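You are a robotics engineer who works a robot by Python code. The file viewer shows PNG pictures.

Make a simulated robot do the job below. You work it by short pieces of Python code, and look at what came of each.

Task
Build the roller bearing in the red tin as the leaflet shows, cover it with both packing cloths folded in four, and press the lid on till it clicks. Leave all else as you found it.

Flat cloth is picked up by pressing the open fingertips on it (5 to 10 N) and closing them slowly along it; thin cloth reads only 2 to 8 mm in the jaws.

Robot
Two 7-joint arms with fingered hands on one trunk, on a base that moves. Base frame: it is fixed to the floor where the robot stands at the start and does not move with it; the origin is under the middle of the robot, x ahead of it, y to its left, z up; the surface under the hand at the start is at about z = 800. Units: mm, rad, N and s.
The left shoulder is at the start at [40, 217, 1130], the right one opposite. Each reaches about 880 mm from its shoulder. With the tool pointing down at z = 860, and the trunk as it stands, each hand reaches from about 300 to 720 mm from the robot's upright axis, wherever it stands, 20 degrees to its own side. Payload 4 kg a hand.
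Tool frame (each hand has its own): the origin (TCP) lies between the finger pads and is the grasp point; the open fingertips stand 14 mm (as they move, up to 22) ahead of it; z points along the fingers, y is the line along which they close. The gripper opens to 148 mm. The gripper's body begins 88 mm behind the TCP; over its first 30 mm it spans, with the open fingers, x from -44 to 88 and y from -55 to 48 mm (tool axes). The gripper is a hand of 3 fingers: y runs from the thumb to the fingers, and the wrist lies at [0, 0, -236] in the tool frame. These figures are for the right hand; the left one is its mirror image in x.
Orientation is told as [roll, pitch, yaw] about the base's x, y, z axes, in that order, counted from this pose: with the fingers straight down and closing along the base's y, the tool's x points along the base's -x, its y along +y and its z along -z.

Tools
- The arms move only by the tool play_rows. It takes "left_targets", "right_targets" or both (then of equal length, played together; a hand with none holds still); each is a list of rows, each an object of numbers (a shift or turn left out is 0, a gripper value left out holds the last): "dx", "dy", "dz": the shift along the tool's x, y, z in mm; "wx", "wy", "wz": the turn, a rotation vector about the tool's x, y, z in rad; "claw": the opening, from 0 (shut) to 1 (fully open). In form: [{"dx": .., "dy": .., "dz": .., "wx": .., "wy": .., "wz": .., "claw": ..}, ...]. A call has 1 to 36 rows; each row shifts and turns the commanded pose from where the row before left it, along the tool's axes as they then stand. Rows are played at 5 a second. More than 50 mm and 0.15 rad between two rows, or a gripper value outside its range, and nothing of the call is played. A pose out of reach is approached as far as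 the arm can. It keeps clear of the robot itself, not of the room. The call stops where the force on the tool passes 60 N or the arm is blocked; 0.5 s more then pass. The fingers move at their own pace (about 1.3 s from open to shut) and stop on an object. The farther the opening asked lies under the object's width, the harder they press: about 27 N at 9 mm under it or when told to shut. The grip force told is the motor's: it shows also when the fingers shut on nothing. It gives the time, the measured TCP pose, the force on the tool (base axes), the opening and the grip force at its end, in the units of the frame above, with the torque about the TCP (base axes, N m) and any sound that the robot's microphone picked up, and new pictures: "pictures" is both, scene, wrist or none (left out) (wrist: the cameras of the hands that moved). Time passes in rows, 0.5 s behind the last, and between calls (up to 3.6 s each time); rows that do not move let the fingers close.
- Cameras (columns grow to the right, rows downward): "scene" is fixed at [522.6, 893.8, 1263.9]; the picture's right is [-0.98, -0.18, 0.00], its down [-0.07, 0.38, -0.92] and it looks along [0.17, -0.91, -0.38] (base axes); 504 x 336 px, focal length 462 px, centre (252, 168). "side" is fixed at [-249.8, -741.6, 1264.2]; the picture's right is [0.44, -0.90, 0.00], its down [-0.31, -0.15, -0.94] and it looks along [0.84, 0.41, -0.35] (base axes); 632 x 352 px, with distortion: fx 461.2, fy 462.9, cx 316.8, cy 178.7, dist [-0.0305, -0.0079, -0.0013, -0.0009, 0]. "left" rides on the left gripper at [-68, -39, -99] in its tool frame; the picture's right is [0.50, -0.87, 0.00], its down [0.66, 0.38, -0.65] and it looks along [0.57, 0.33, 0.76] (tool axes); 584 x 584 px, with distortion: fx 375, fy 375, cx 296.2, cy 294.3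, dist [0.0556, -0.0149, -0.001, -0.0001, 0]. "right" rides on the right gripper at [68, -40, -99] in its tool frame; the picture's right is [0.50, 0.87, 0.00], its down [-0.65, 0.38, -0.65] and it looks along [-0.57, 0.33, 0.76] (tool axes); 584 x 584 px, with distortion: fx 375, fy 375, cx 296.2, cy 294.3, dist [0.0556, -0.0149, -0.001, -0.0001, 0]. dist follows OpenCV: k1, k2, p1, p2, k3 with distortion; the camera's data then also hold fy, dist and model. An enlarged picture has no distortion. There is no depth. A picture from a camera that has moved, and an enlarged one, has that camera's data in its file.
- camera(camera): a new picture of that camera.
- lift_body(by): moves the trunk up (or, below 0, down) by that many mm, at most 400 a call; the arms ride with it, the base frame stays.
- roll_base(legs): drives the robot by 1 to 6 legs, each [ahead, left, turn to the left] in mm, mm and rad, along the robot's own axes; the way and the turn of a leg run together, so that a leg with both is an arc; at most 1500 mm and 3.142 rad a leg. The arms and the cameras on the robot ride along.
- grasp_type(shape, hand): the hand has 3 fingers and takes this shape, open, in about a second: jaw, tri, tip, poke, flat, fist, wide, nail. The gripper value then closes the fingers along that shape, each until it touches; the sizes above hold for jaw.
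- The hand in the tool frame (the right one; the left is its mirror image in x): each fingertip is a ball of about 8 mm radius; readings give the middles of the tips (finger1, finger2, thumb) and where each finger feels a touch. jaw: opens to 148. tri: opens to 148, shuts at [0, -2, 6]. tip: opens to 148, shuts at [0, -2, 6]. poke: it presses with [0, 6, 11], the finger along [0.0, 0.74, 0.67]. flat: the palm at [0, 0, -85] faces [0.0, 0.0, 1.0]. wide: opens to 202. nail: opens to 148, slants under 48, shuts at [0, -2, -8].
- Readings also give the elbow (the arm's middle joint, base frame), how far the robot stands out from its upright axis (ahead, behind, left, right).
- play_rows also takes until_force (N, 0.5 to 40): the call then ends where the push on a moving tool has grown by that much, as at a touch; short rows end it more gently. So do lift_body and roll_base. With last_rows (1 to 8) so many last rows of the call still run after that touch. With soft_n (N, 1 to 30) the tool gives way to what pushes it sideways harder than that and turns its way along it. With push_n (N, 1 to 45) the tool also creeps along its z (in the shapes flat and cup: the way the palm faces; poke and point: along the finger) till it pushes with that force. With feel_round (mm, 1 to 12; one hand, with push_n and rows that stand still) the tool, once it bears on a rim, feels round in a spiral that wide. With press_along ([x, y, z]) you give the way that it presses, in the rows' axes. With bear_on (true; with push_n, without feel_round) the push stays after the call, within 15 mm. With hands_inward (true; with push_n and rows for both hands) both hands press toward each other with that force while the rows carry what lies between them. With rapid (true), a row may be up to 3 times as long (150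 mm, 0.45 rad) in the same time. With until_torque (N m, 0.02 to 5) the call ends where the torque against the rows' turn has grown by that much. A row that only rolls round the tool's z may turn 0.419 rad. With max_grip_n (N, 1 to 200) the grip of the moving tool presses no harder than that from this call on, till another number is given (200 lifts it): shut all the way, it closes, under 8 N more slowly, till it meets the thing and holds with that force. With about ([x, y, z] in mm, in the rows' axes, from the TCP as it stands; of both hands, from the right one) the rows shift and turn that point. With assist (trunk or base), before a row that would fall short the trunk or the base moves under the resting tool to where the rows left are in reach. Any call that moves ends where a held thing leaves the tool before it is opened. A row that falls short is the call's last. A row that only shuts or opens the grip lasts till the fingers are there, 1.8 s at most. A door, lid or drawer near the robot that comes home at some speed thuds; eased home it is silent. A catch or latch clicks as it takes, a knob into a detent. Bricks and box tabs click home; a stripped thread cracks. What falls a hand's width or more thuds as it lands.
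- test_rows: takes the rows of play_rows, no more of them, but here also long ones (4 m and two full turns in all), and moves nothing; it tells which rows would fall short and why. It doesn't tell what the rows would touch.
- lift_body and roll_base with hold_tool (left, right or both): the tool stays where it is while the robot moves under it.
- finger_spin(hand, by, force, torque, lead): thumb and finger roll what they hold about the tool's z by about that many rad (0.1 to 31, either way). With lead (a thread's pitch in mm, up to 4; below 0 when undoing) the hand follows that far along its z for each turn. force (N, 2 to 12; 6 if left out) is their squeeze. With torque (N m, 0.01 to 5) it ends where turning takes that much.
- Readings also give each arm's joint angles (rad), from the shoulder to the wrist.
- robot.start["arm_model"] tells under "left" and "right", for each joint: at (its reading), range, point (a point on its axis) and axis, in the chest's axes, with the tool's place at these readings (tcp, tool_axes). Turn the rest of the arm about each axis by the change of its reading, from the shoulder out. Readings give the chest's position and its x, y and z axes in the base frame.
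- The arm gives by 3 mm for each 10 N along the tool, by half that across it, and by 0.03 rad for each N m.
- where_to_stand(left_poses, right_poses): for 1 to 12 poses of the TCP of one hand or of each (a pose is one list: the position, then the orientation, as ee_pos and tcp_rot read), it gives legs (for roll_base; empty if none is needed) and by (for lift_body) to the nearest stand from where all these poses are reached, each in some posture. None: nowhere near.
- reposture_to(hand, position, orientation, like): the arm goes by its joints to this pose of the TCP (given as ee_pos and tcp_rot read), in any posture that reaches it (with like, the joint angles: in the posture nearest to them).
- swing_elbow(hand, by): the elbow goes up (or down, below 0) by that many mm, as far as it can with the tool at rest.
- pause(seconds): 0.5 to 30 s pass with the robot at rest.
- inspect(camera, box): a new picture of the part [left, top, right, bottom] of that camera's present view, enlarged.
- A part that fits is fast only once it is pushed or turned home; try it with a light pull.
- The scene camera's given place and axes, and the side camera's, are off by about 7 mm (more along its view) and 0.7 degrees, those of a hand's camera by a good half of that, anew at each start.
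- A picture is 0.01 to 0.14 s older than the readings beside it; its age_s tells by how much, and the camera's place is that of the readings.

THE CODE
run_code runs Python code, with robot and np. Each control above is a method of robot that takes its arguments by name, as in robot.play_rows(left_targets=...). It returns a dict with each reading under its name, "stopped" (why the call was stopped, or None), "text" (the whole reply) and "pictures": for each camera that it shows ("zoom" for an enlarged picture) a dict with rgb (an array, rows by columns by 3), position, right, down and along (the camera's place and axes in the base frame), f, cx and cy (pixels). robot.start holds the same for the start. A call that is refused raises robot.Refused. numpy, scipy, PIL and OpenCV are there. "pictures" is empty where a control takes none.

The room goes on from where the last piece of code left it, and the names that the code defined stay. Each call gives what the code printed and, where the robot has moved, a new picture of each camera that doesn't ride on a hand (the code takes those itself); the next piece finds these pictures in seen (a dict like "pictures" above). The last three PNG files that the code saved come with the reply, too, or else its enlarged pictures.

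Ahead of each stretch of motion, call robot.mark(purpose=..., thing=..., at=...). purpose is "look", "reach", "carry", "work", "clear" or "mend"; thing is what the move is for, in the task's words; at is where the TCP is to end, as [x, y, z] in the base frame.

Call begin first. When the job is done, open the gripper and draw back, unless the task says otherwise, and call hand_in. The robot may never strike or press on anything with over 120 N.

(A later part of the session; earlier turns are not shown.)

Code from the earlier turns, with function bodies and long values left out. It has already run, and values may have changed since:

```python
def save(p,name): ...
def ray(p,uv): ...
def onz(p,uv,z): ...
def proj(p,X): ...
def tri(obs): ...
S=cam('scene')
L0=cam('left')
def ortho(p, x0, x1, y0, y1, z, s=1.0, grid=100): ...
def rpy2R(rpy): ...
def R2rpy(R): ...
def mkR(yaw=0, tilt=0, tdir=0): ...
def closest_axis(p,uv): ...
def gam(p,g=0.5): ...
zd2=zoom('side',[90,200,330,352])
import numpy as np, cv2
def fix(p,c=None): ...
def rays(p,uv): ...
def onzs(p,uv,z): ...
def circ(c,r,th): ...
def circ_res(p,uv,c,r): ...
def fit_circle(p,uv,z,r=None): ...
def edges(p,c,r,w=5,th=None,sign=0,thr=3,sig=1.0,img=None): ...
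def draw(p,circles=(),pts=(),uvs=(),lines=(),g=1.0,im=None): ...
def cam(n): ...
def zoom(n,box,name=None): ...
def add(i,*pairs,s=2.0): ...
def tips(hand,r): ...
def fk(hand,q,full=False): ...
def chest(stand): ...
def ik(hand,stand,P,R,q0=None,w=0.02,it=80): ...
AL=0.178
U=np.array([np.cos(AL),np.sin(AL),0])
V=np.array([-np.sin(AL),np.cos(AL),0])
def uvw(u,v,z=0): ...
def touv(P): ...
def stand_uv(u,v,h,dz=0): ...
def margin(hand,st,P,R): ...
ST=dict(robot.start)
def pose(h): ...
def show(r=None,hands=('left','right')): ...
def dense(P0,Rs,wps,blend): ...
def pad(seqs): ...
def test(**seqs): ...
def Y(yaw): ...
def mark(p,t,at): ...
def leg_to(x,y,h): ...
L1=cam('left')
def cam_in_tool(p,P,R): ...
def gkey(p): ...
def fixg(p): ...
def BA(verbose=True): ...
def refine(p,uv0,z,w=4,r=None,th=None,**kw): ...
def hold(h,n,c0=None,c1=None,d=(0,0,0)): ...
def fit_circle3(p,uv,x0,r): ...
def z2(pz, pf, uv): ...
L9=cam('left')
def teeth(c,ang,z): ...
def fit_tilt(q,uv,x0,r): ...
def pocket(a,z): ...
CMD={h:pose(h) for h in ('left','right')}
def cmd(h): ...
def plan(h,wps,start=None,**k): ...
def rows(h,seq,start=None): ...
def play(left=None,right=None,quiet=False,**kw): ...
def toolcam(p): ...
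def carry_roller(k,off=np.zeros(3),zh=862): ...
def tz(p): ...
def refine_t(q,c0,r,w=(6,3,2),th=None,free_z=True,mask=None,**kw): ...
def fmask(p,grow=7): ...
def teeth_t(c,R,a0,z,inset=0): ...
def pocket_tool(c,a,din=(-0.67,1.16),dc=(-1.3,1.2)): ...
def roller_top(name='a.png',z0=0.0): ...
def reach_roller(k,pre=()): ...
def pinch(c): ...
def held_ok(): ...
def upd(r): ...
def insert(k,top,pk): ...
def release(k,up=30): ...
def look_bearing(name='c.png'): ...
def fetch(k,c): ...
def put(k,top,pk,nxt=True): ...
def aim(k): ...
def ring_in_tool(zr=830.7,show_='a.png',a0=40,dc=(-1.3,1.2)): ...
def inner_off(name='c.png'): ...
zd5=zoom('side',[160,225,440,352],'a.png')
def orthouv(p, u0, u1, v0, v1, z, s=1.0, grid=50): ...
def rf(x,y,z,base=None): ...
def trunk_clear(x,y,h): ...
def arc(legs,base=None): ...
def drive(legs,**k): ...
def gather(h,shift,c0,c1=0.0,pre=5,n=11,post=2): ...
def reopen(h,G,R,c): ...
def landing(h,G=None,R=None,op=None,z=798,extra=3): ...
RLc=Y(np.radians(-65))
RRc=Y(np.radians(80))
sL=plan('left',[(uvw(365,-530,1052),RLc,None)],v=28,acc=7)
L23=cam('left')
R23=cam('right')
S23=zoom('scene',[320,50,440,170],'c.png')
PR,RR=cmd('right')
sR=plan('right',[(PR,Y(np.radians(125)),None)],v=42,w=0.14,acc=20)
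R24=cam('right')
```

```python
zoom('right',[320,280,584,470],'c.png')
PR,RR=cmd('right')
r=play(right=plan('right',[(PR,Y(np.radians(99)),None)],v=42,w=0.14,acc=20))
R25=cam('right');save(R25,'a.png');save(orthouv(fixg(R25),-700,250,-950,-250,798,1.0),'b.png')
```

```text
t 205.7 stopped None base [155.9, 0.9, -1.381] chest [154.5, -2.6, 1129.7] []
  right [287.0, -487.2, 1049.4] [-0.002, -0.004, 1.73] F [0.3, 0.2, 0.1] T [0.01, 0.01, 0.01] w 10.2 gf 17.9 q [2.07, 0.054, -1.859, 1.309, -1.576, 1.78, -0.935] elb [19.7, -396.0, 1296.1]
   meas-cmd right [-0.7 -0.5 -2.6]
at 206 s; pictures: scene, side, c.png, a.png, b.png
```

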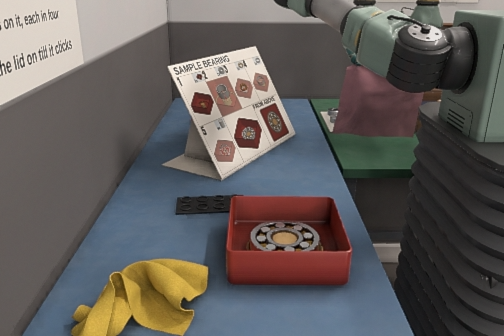

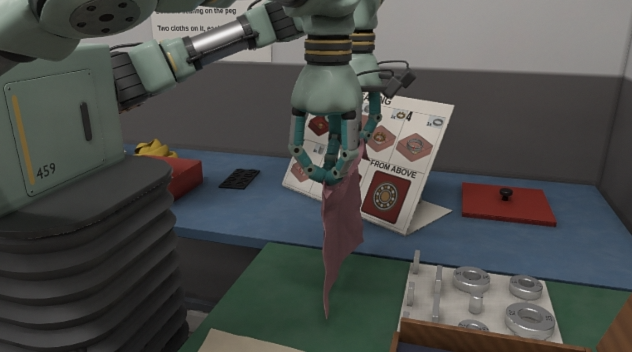

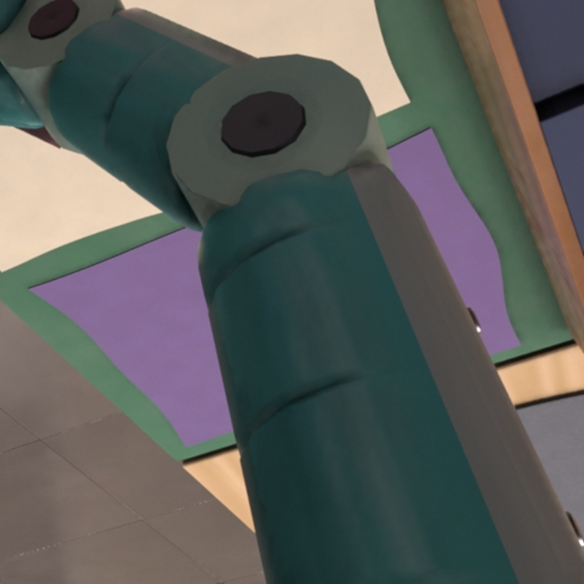

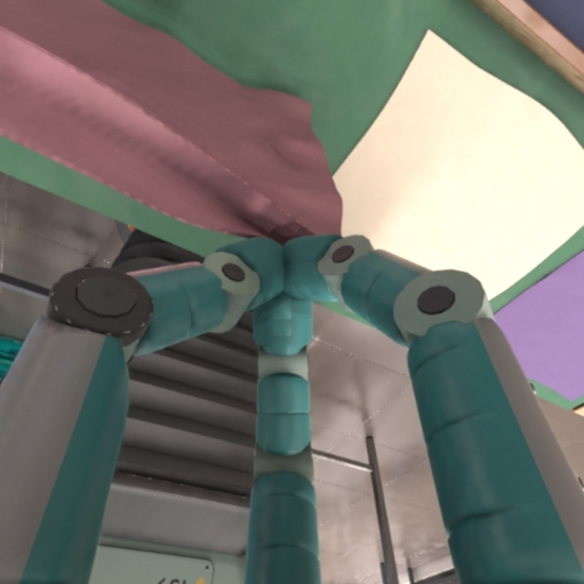

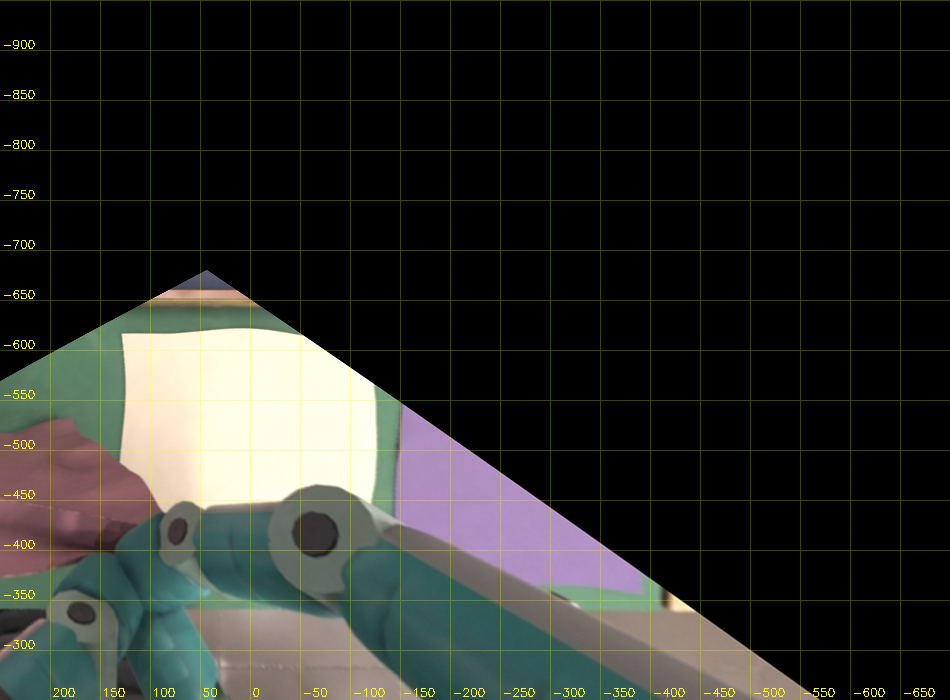

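```python
for uv in [(484,98),(504,98),(412,60)]:
    o_,d_=ray(fixg(S),uv)
    for vv in (-880,-950):
        t=(vv-o_@V)/(d_@V);X=o_+t*d_;print(uv,vv,touv(X).round(0),X[2].round(0))
zoom('side',[140,0,280,70],'a.png');zoom('scene',[380,60,504,150],'b.png');zoom('scene',[0,0,130,110],'c.png')
```

```text
(484, 98) -880 [-187. -880.] 851.0
(484, 98) -950 [-223. -950.] 834.0
(504, 98) -880 [-261. -880.] 851.0
(504, 98) -950 [-299. -950.] 834.0
(412, 60) -880 [  95. -880.] 989.0
(412, 60) -950 [  71. -950.] 978.0
at 206 s; pictures: a.png, b.png, c.png
```

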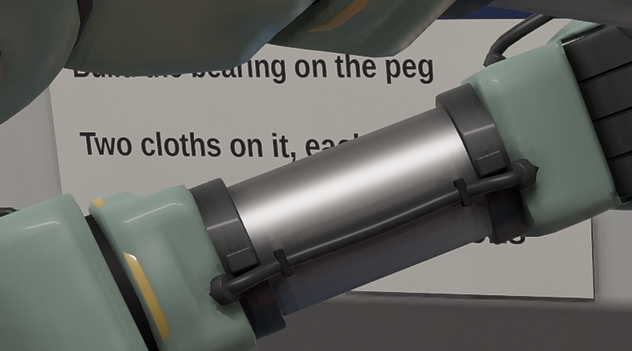

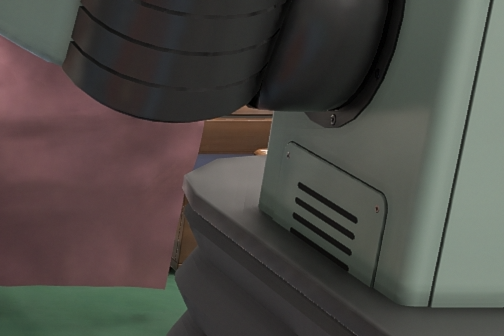

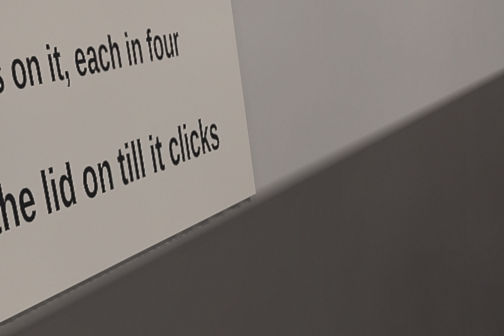

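```python
zlc=zoom('left',[150,470,264,584],'a.png');zdc=zoom('side',[110,125,215,185],'b.png');zsc=zoom('scene',[40,240,220,336],'c.png')
print([touv(x).round(0) for x in onzs(fixg(zlc),[(30,200),(330,200),(200,400),(440,420)],810)])
```

```text
[array([894., 201.]), array([767., 237.]), array([943., 472.]), array([832., 538.])]
at 206 s; pictures: a.png, b.png, c.png
```

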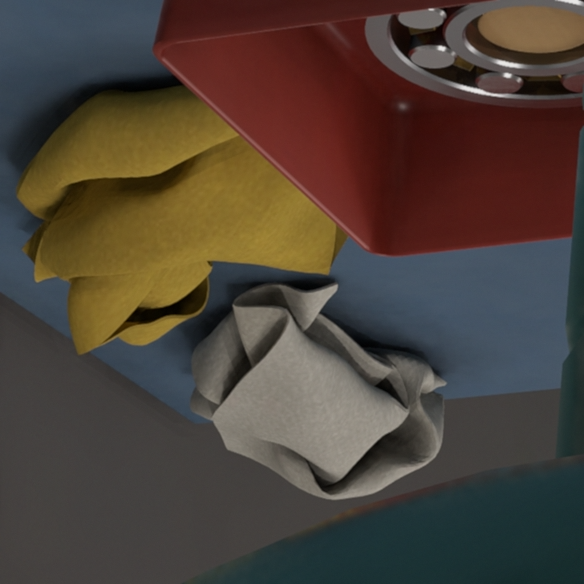

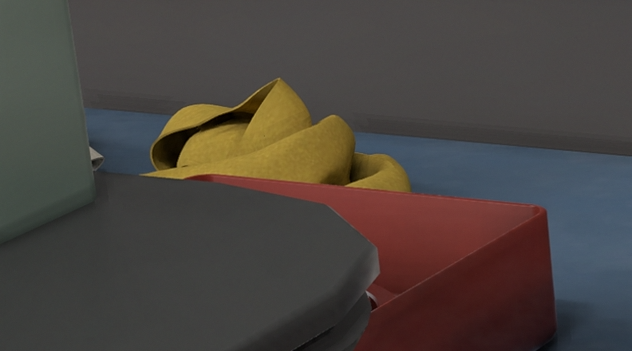

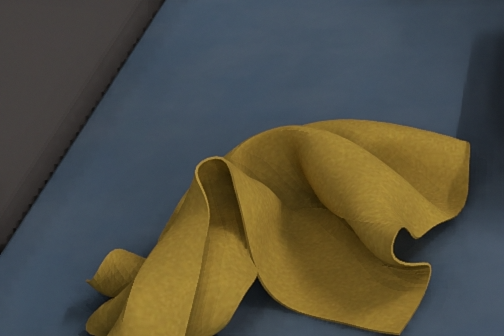

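```python
RRc=Y(np.radians(80))
def both(wl,wr,**k):
    a=plan('left',wl,**k);b=plan('right',wr,**k);n=max(len(a),len(b))
    return dict(left=plan('left',wl,**{**k,'n':n}),right=plan('right',wr,**{**k,'n':n}))
s=both([(uvw(354,-352,1037),RLc,None)],[(uvw(184,-358,1037),RRc,None)],v=24,acc=4)
test(**s);mark('mend','pink cloth, back to its place',uvw(330,-575,815))
r=play(**s)
D24=zoom('side',[190,130,420,352],'a.png');L24=cam('left');save(L24,'b.png');S24=zoom('scene',[320,70,440,190],'c.png')
```

```text
14 rows: every row is in reach
left fingertips at the last pose, as now bent (base frame): [[416.0, -289.0, 1032.0], [411.0, -279.0, 1032.0], [401.0, -290.0, 1031.0]]
right fingertips at the last pose, as now bent (base frame): [[241.0, -325.0, 1031.0], [243.0, -314.0, 1033.0], [250.0, -322.0, 1031.0]]
t 209.3 stopped None base [155.8, 0.9, -1.381] chest [152.7, -0.4, 1129.1] []
  left [411.9, -286.0, 1035.0] [0.002, 0.005, -1.137] F [0.4, 0.3, 0.4] T [0.0, 0.02, -0.01] w 13.8 gf 18.4 q [1.967, 0.848, -1.492, 2.32, -1.81, 2.044, -0.515] elb [668.6, -181.7, 1232.4]
  right [242.5, -320.8, 1033.3] [0.007, 0.0, 1.395] F [0.5, 0.0, -0.8] T [0.0, 0.0, 0.01] w 10.0 gf 17.5 q [2.112, 0.166, -1.667, 2.002, -1.567, 1.632, 0.066] elb [-22.0, -394.0, 1314.8]
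   meas-cmd left [ 1.2 -2.2 -2. ]
   meas-cmd right [-2.  -1.  -3.7]
at 210 s; pictures: scene, side, a.png, b.png, c.png
```

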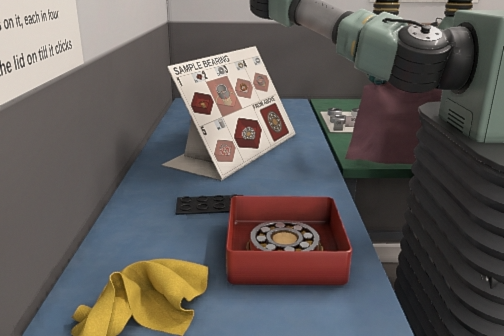

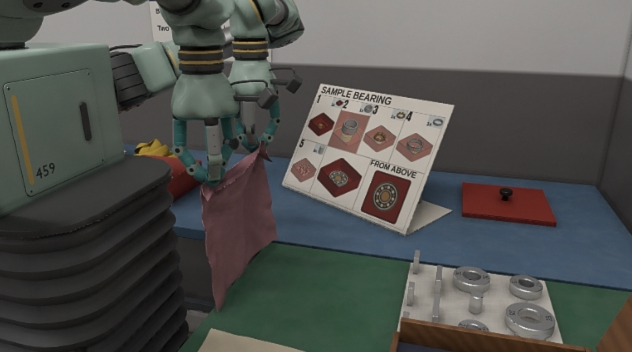

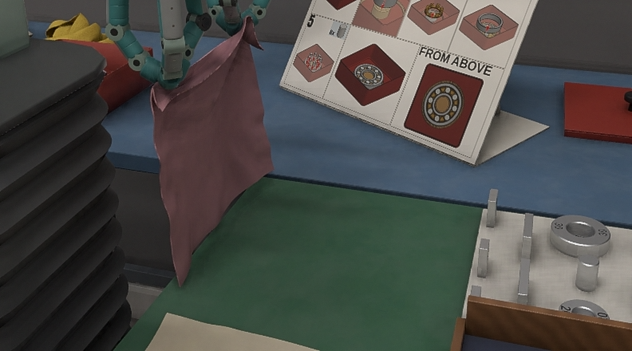

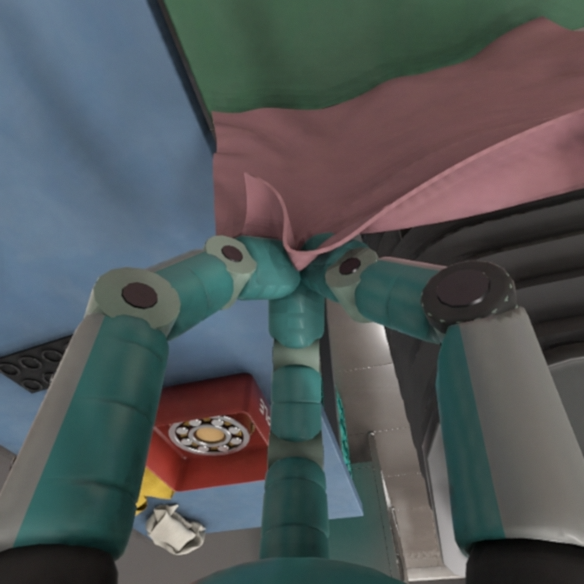

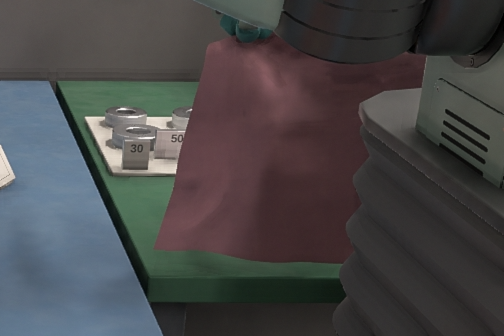

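```python
X,e=tri([(fixg(p),uv) for p,uv in [(S24,(155,248)),(L24,(213,114)),(D24,(272,172))]]);print(touv(X),X[2],e,touv(onz(fixg(D24),(181,288),X[2])))
def lay(uL,uR,pts,dvR=0,**k):
    return both([(uvw(uL[i] if np.ndim(uL) else uL,v,z),None,None) for i,(v,z) in enumerate(pts)],[(uvw(uR[i] if np.ndim(uR) else uR,v+dvR,z),None,None) for i,(v,z) in enumerate(pts)],**k)
s=lay([354,355,356],[184,183,182],[(-362,1020),(-398,1000),(-478,925)],dvR=-3,v=16,acc=5,blend=12)
r=play(**s)
D25=zoom('side',[190,170,420,352],'a.png');save(cam('left'),'b.png');S25=zoom('scene',[320,90,440,190],'c.png')
```

```text
[ 414.991 -365.421] 812.5800150779439 [1.4359502415655259, 1.8250160012974008, 2.083908486448367] [ 154.174 -368.45 ]
t 213.8 stopped None base [155.9, 0.9, -1.381] chest [153.9, -1.9, 1128.9] []
  left [434.4, -409.6, 921.7] [0.002, 0.005, -1.137] F [-0.2, 0.2, -0.2] T [0.0, -0.01, -0.03] w 13.8 gf 18.4 q [1.73, 0.752, -1.689, 1.955, -2.049, 1.838, -0.717] elb [649.3, -230.5, 1171.4]
  right [264.1, -441.4, 921.7] [0.007, 0.0, 1.396] F [-1.2, -0.4, -0.6] T [-0.03, -0.02, 0.02] w 10.0 gf 18.1 q [1.885, 0.138, -1.897, 1.679, -1.723, 1.515, -0.195] elb [-5.0, -423.9, 1235.4]
   meas-cmd left [-0.6 -2.2 -3.3]
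   meas-cmd right [-0.2 -0.2 -3.3]
at 214 s; pictures: scene, side, a.png, b.png, c.png
```

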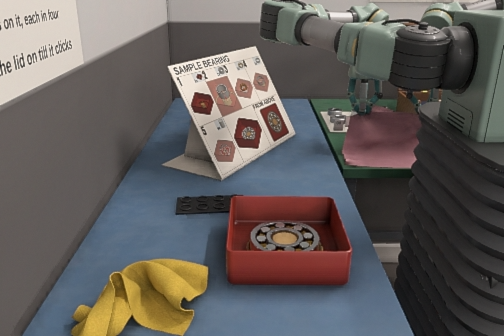

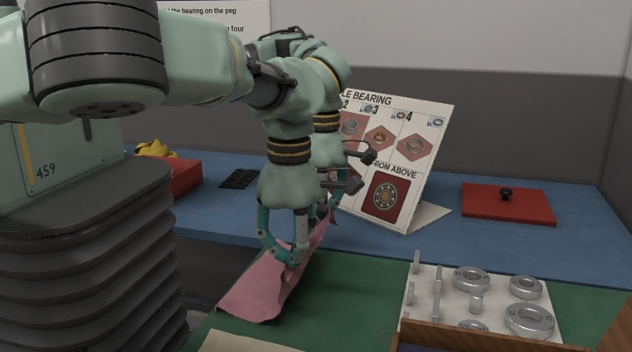

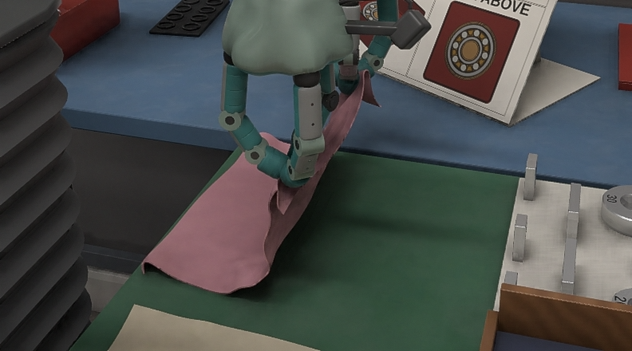

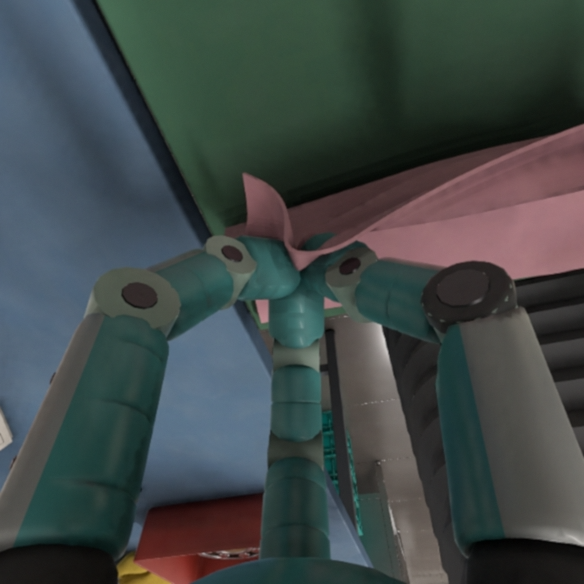

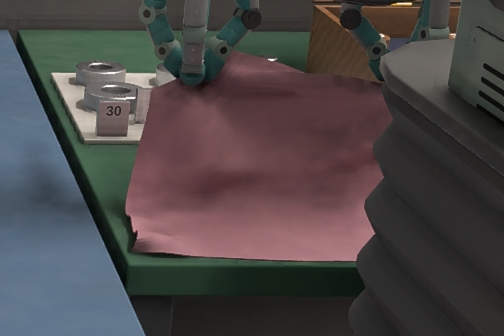

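```python
s=both([(uvw(358,-560,850),None,None),(uvw(359,-588,819),None,None)],[(uvw(181,-558,850),None,None),(uvw(180,-585,819),None,None)],v=16,acc=5,blend=12)
r=play(**s)
D26=zoom('side',[190,200,430,352],'a.png');L26=cam('left');save(L26,'b.png');R26=cam('right');save(R26,'c.png')
```

```text
t 217.1 stopped stopped in row 13 (right hand): the held thing left the tool; the commanded pose is now the measured one base [155.9, 0.9, -1.381] chest [154.4, -1.7, 1129.3] []
  left [457.3, -515.4, 815.5] [0.002, 0.005, -1.137] F [0.1, 0.2, 0.5] T [0.01, 0.04, -0.01] w 13.8 gf 17.5 q [1.527, 0.562, -1.745, 1.424, -2.073, 1.637, -0.953] elb [600.4, -279.5, 1109.9]
  right [278.5, -544.1, 815.4] [0.007, 0.0, 1.396] F [-0.1, -0.1, 1.1] T [-0.01, 0.0, -0.04] w 0.0 gf 0.1 q [1.648, 0.023, -2.004, 1.161, -1.733, 1.44, -0.539] elb [35.5, -431.9, 1146.3]
   meas-cmd left [0. 0. 0.]
   meas-cmd right [0. 0. 0.]
at 217 s; pictures: scene, side, a.png, b.png, c.png
```

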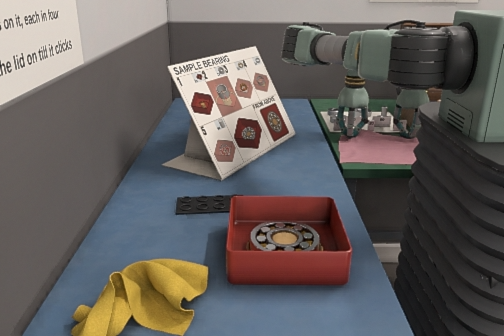

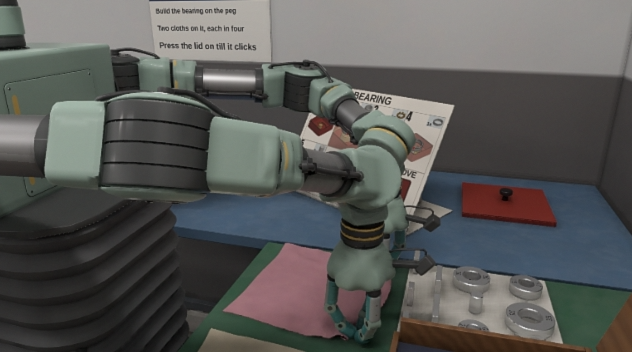

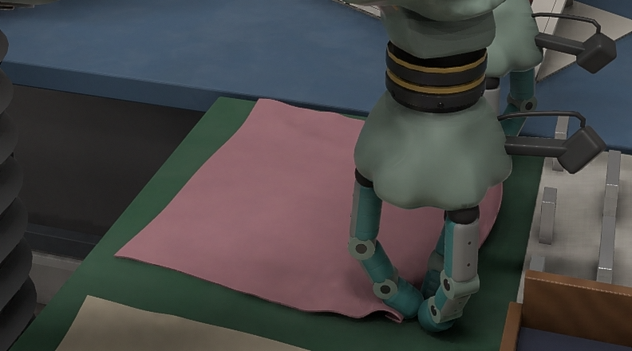

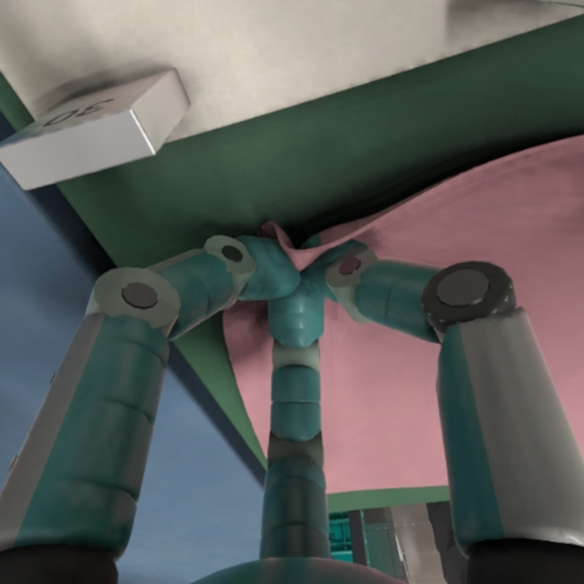

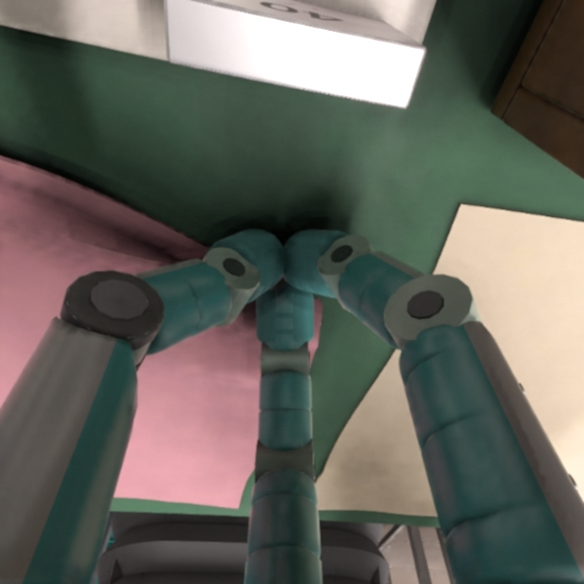

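```python
PL,RL=cmd('left');PR,RR=cmd('right');mark('clear','pink cloth',PL+[0,0,80])
sL=[(PL+[0,0,1],RL,0.1),(PL+[0,0,2],RL,0.2),(PL+[0,0,3],RL,0.3)]
sL+=plan('left',[(PL+[0,0,40],RL,0.32),(PL+20*V+[0,0,85],RL,0.35)],v=26,acc=9,blend=20,start=(PL+[0,0,3],RL,0.3))
sR=plan('right',[(PR+[0,0,30],RR,0.05),(PR+[0,0,80],RR,0.35)],v=26,acc=9,n=len(sL))
r=play(left=sL,right=sR)
D27=zoom('side',[190,200,430,352],'a.png');L27=cam('left');save(L27,'b.png');R27=cam('right');save(R27,'c.png')
```

```text
t 219.6 stopped None base [155.9, 0.9, -1.381] chest [154.4, -1.6, 1129.2] []
  left [453.9, -494.4, 900.3] [0.0, 0.005, -1.137] F [0.0, -0.6, 0.2] T [-0.01, 0.0, 0.0] w 51.6 gf 0.1 q [1.691, 0.614, -1.738, 1.564, -2.025, 1.775, -0.946] elb [616.2, -264.9, 1160.1]
  right [279.6, -544.4, 896.8] [0.007, 0.0, 1.396] F [-0.4, -0.8, -0.4] T [0.03, -0.03, -0.02] w 50.9 gf 0.1 q [1.791, 0.038, -1.969, 1.194, -1.674, 1.557, -0.595] elb [30.0, -425.6, 1198.9]
   meas-cmd left [ 0.1  1.3 -0.2]
   meas-cmd right [ 1.1 -0.3  1.4]
at 220 s; pictures: scene, side, a.png, b.png, c.png
```

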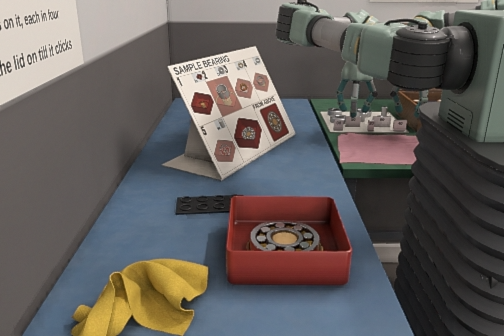

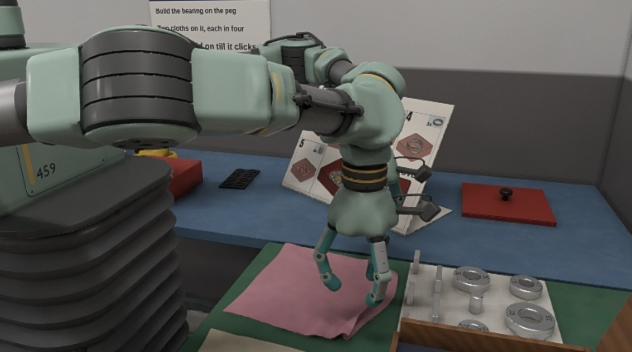

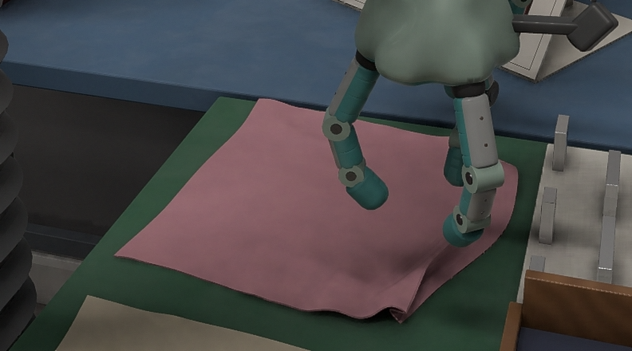

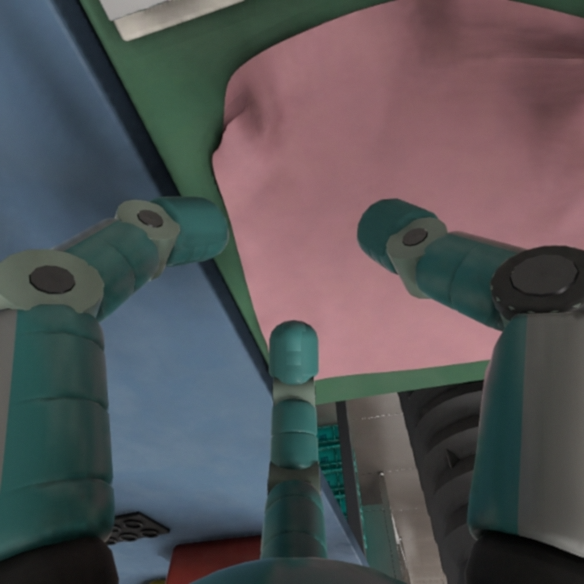

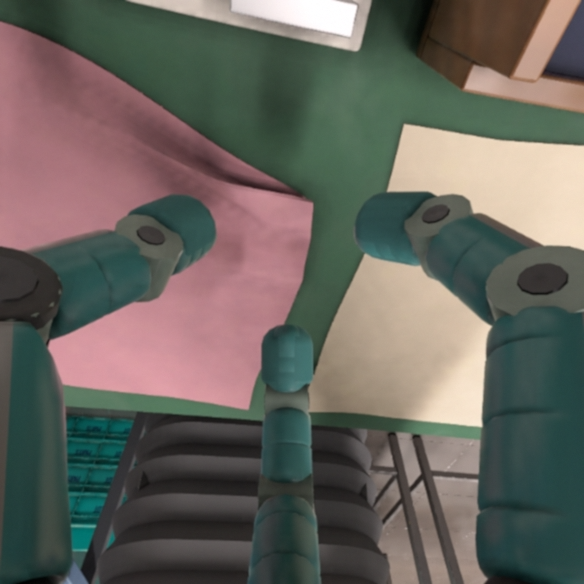

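```python
ims=[orthouv(fixg(p),100,450,-680,-320,799,0.8) for p in (zd5,D27,L27,R27)]
save(np.concatenate([np.concatenate(ims[:2],1),np.concatenate(ims[2:],1)],0),'a.png')
zoom('side',[310,305,390,350],'b.png');zoom('scene',[325,115,409,171],'c.png')
```

```text
at 220 s; pictures: a.png, b.png, c.png
```

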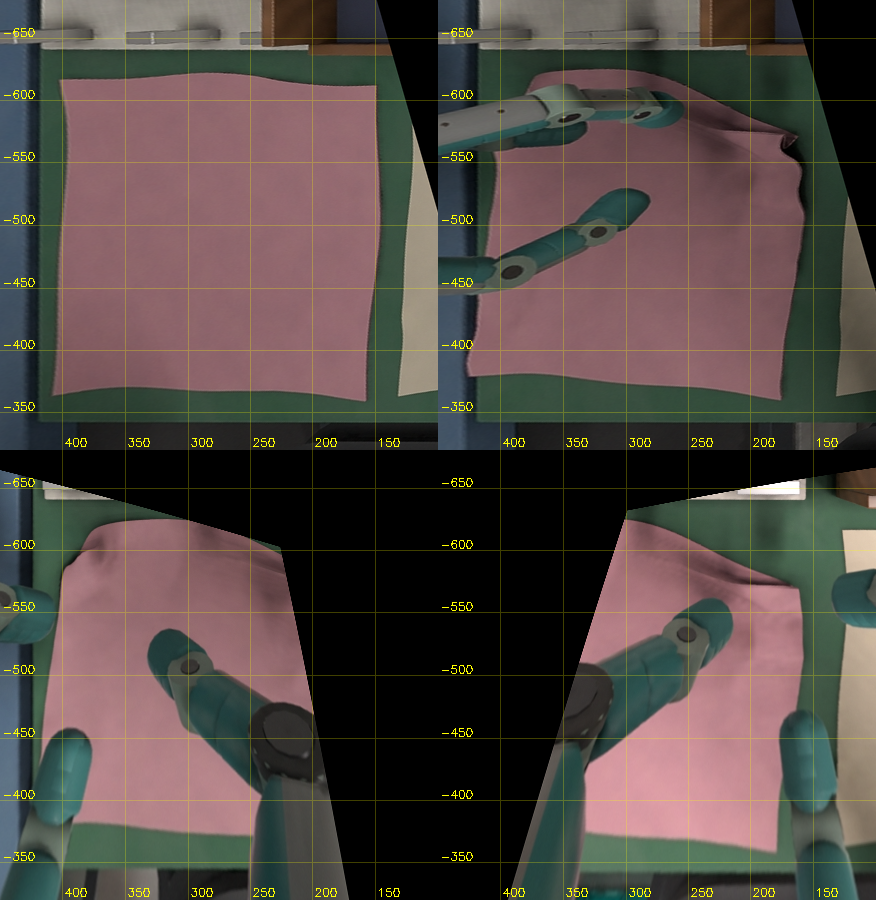

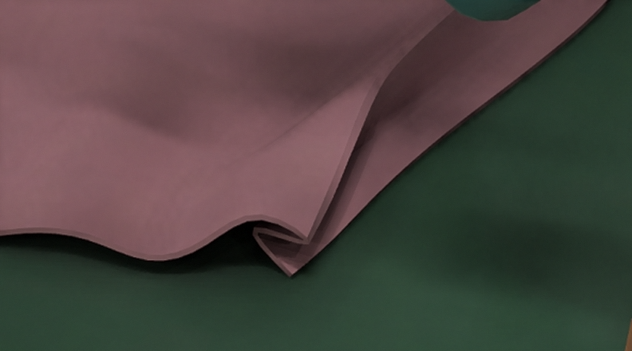

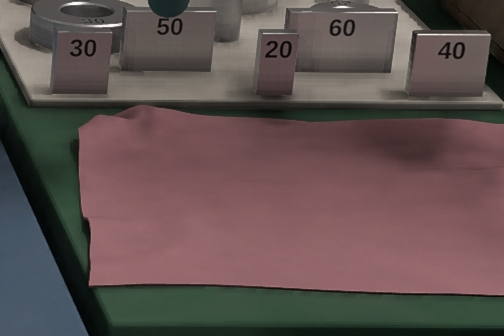

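```python
def finger_pose(tipuv,ztip,yaw,fdir,op,tilt):
    """TCP pose so that the fingertip pointing along table-frame angle fdir is lowest and at tipuv"""
    a=AL+np.radians(fdir);R=mkR(yaw,tilt,a+np.pi);r_=op/2+8
    d=Y(yaw).T@np.array([np.cos(a),np.sin(a),0]);t=R@(d*r_+np.array([0,0,6]))
    return uvw(tipuv[0],tipuv[1],ztip)-t,R
OP=110/148
gl,RLs=finger_pose((366,-573),811,AL+np.radians(-75),195,110,0.1)
gr,RRs=finger_pose((229,-588),811,AL+np.radians(120),270,110,0.1)
print(touv(gl),gl[2],touv(gr),gr[2])
s=both([(gl+[0,0,35],RLs,OP),(gl,None,None)],[(gr+[0,0,35],RRs,OP),(gr,None,None)],v=26,acc=9,blend=20)
test(**s);mark('mend','pink cloth, smooth its corners',gl)
r=play(**s)
for h in CMD: print([np.r_[touv(t),t[2]].round(1) for t in tips(h,ST)])
zoom('side',[270,240,430,352],'a.png');save(cam('left'),'b.png');save(cam('right'),'c.png')
```

```text
[ 425.971 -556.931] 823.2595302404184 [ 229.    -525.914] 823.2595302404184
11 rows: every row is in reach
left fingertips at the last pose, as now bent (base frame): [[546.0, -492.0, 819.0], [522.0, -439.0, 819.0], [489.0, -487.0, 814.0]]
right fingertips at the last pose, as now bent (base frame): [[325.0, -510.0, 815.0], [287.0, -466.0, 820.0], [345.0, -455.0, 820.0]]
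t 222.2 stopped None base [155.8, 0.9, -1.381] chest [154.9, -1.4, 1129.3] []
  left [518.1, -473.1, 822.8] [0.098, -0.001, -1.129] F [0.2, 0.5, -0.8] T [-0.02, -0.03, -0.01] w 109.8 gf 0.0 q [1.592, 0.695, -1.833, 1.56, -2.115, 1.688, -0.963] elb [636.6, -248.7, 1127.0]
  right [318.4, -477.7, 822.7] [-0.049, -0.09, 2.277] F [0.4, -0.6, 0.2] T [-0.03, 0.01, 0.01] w 109.9 gf 0.1 q [1.662, -0.063, -1.986, 1.213, -1.66, 1.482, -1.33] elb [66.7, -420.2, 1151.5]
   meas-cmd left [ 0.2 -0.4 -0.5]
   meas-cmd right [-0.1 -0.6 -0.6]
[array([ 472.3, -600.8,  820. ]), array([ 441.8, -496.5,  819.4]), array([ 365.9, -573.2,  811. ])]
[array([ 227.6, -588.2,  810. ]), array([ 173.8, -495.1,  820.2]), array([ 283.4, -494.9,  820.1])]
at 222 s; pictures: scene, side, a.png, b.png, c.png
```

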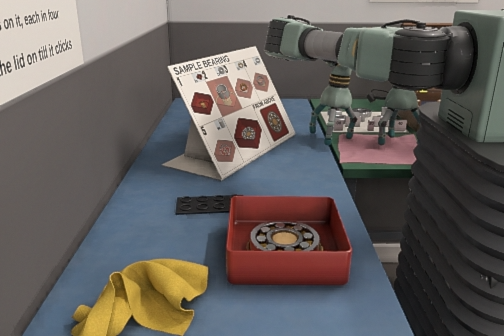

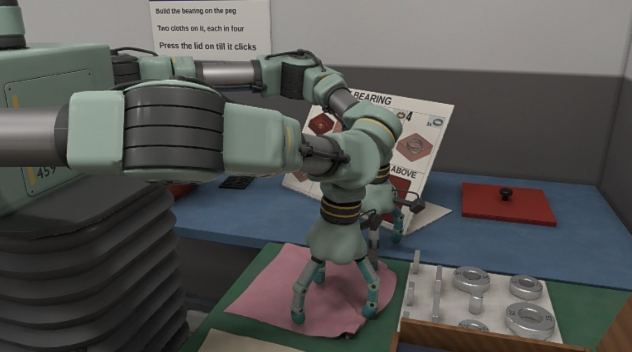

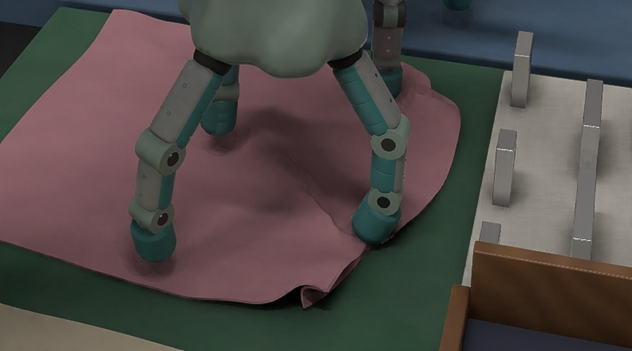

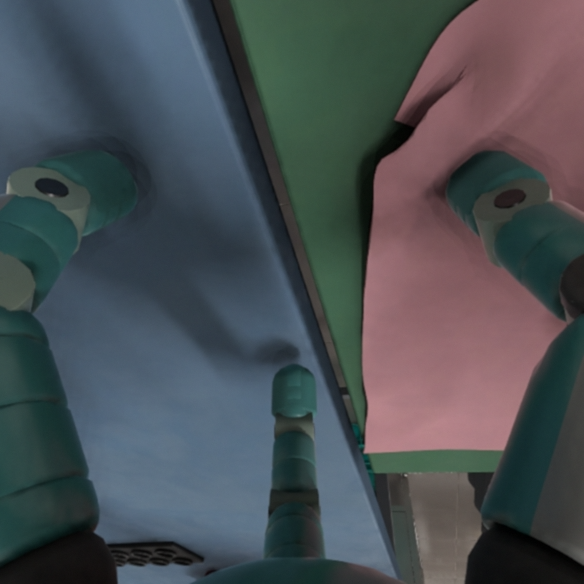

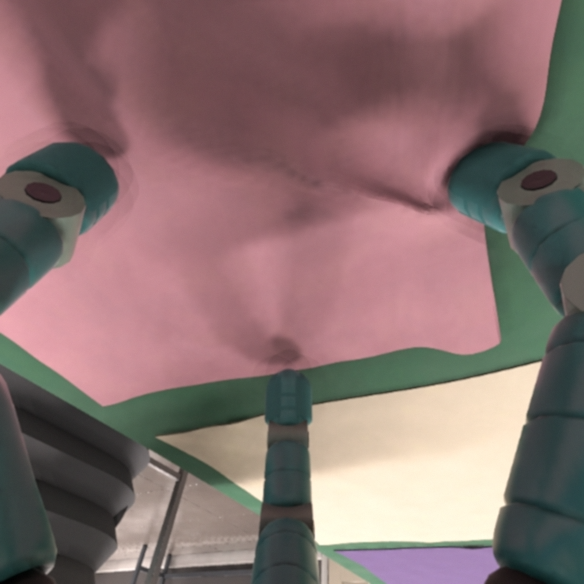

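```python
PL,RL=cmd('left');PR,RR=cmd('right')
dl=(-0.7*U+0.7*V);dr=(-0.35*U-0.94*V)
fl=[0,0,0,0,0,5,13,23,33,40,40,33,23,12,2,-4,-6];fr=[-3,-5,-5,-5,-5,-4,-1,3,7,11,15,18,20,21,21,21,21]
r=play(left=[(PL+dl*f,RL,None) for f in fl],right=[(PR+dr*f,RR,None) for f in fr],push_n=4)
zoom('side',[270,240,430,352],'a.png');save(cam('left'),'b.png');save(cam('right'),'c.png')
```

```text
t 226.4 stopped None base [155.8, 0.8, -1.382] chest [153.7, -1.4, 1130.1] []
  left [521.3, -475.3, 818.4] [0.088, -0.001, -1.133] F [-2.1, 0.0, 2.1] T [-0.07, 0.21, -0.07] w 110.9 gf 0.1 q [1.583, 0.695, -1.831, 1.536, -2.105, 1.672, -0.986] elb [636.4, -245.4, 1126.3]
  right [316.1, -496.8, 821.6] [-0.048, -0.086, 2.278] F [0.5, 0.5, 3.5] T [-0.26, -0.01, 0.03] w 112.4 gf 0.1 q [1.651, -0.068, -1.997, 1.134, -1.649, 1.494, -1.407] elb [69.4, -426.0, 1147.2]
   meas-cmd left [0. 0. 0.]
   meas-cmd right [0. 0. 0.]
at 226 s; pictures: scene, side, a.png, b.png, c.png
```

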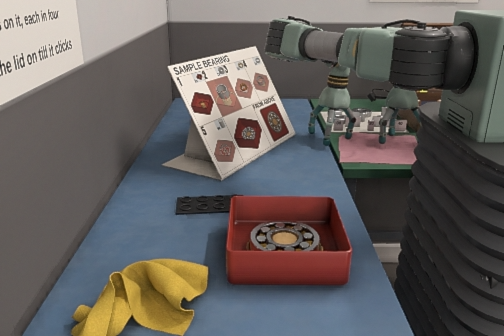

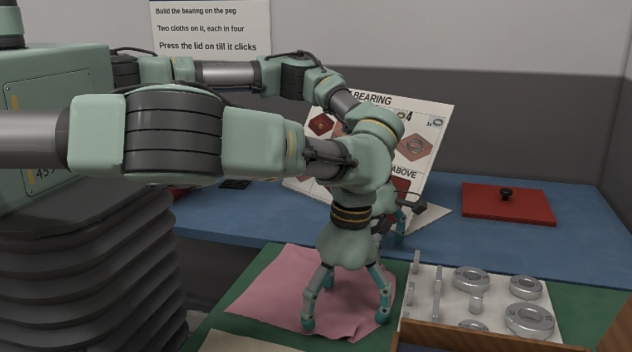

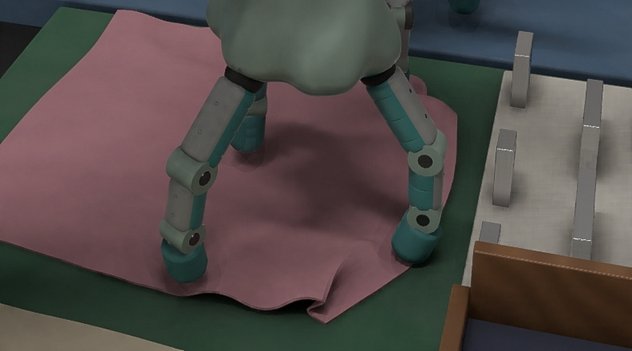

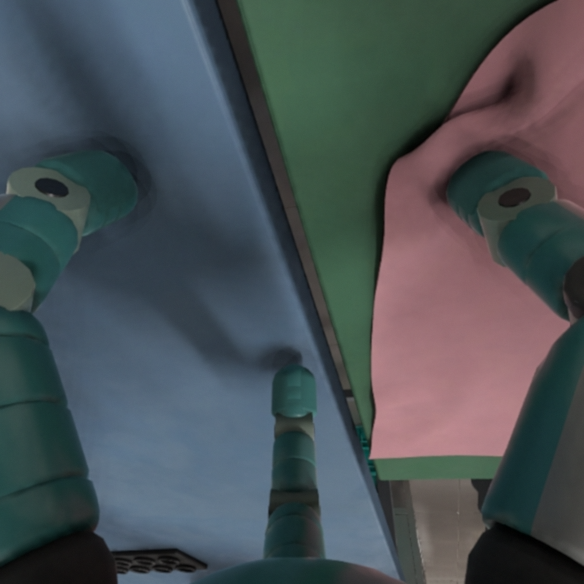

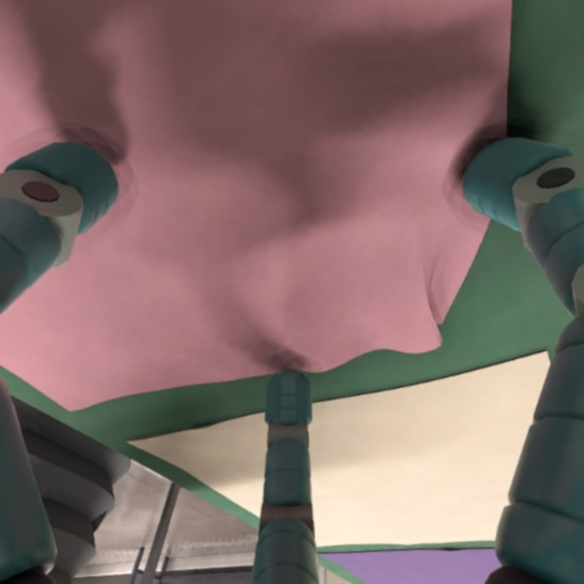

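```python
print('front-left corner',touv(onz(fixg(L9),(120,433),798.5)),touv(onz(fixg(L1),(168,418),798.5)),touv(onz(fixg(L0),(148,388),798.5)))
print('back-left',touv(onz(fixg(zlc),(190,423),798.5)),'leg foot',touv(onz(fixg(zd2),(140,292),0)))
print('wall line',[touv(x).round(0) for x in onzs(fixg(S),[(45,335),(172,100)],798.5)])
for hand,P in (('left',uvw(830,420,830)),('right',uvw(800,220,830))):
    pass
r=robot.where_to_stand(left_poses=[list(uvw(830,420,830))+[0,0,0.5],list(uvw(520,430,815))+[0,0,0.5]],right_poses=[list(uvw(800,220,830))+[0,0,0.5],list(uvw(604,63,850))+[0,0,0.5]]);print(r['text'])
if r['legs']: b=arc(r['legs'])[-1];print(touv(b),b[2])
st=stand_uv(176,290,AL);lg=leg_to(*st[:3]);print(lg)
A=arc([lg]);print(np.round([trunk_clear(*b) for b in A[1::2]]).T);print(np.round([touv(b) for b in A[1::2]]).T)
save(orthouv(fixg(L23),430,1020,-50,620,805,0.9),'a.png')
```

```text
front-left corner [444.05  552.194] [440.154 549.094] [438.046 552.758]
back-left [986.954 543.884] leg foot [940.659 516.883]
wall line [array([955., 277.]), array([  994., -1069.])]
legs: [[-225.0, 150.0, 0.0], [0.0, 0.0, 1.571]]
by: -300.0
[301.042 199.807] 0.18899999999999978
[-229.3467902545783, 267.3510149367807, 1.5599999999999998]
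[[ 64.  28.  -2. -23. -37. -43. -40. -29. -10.  17.]
 [ 89. 115. 146. 183. 224. 268. 314. 361. 408. 454.]]
[[178. 198. 214. 225. 230. 230. 224. 213. 197. 176.]
 [ -2.  27.  59.  92. 127. 162. 197. 230. 262. 290.]]
at 226 s; pictures: scene, side, a.png
```

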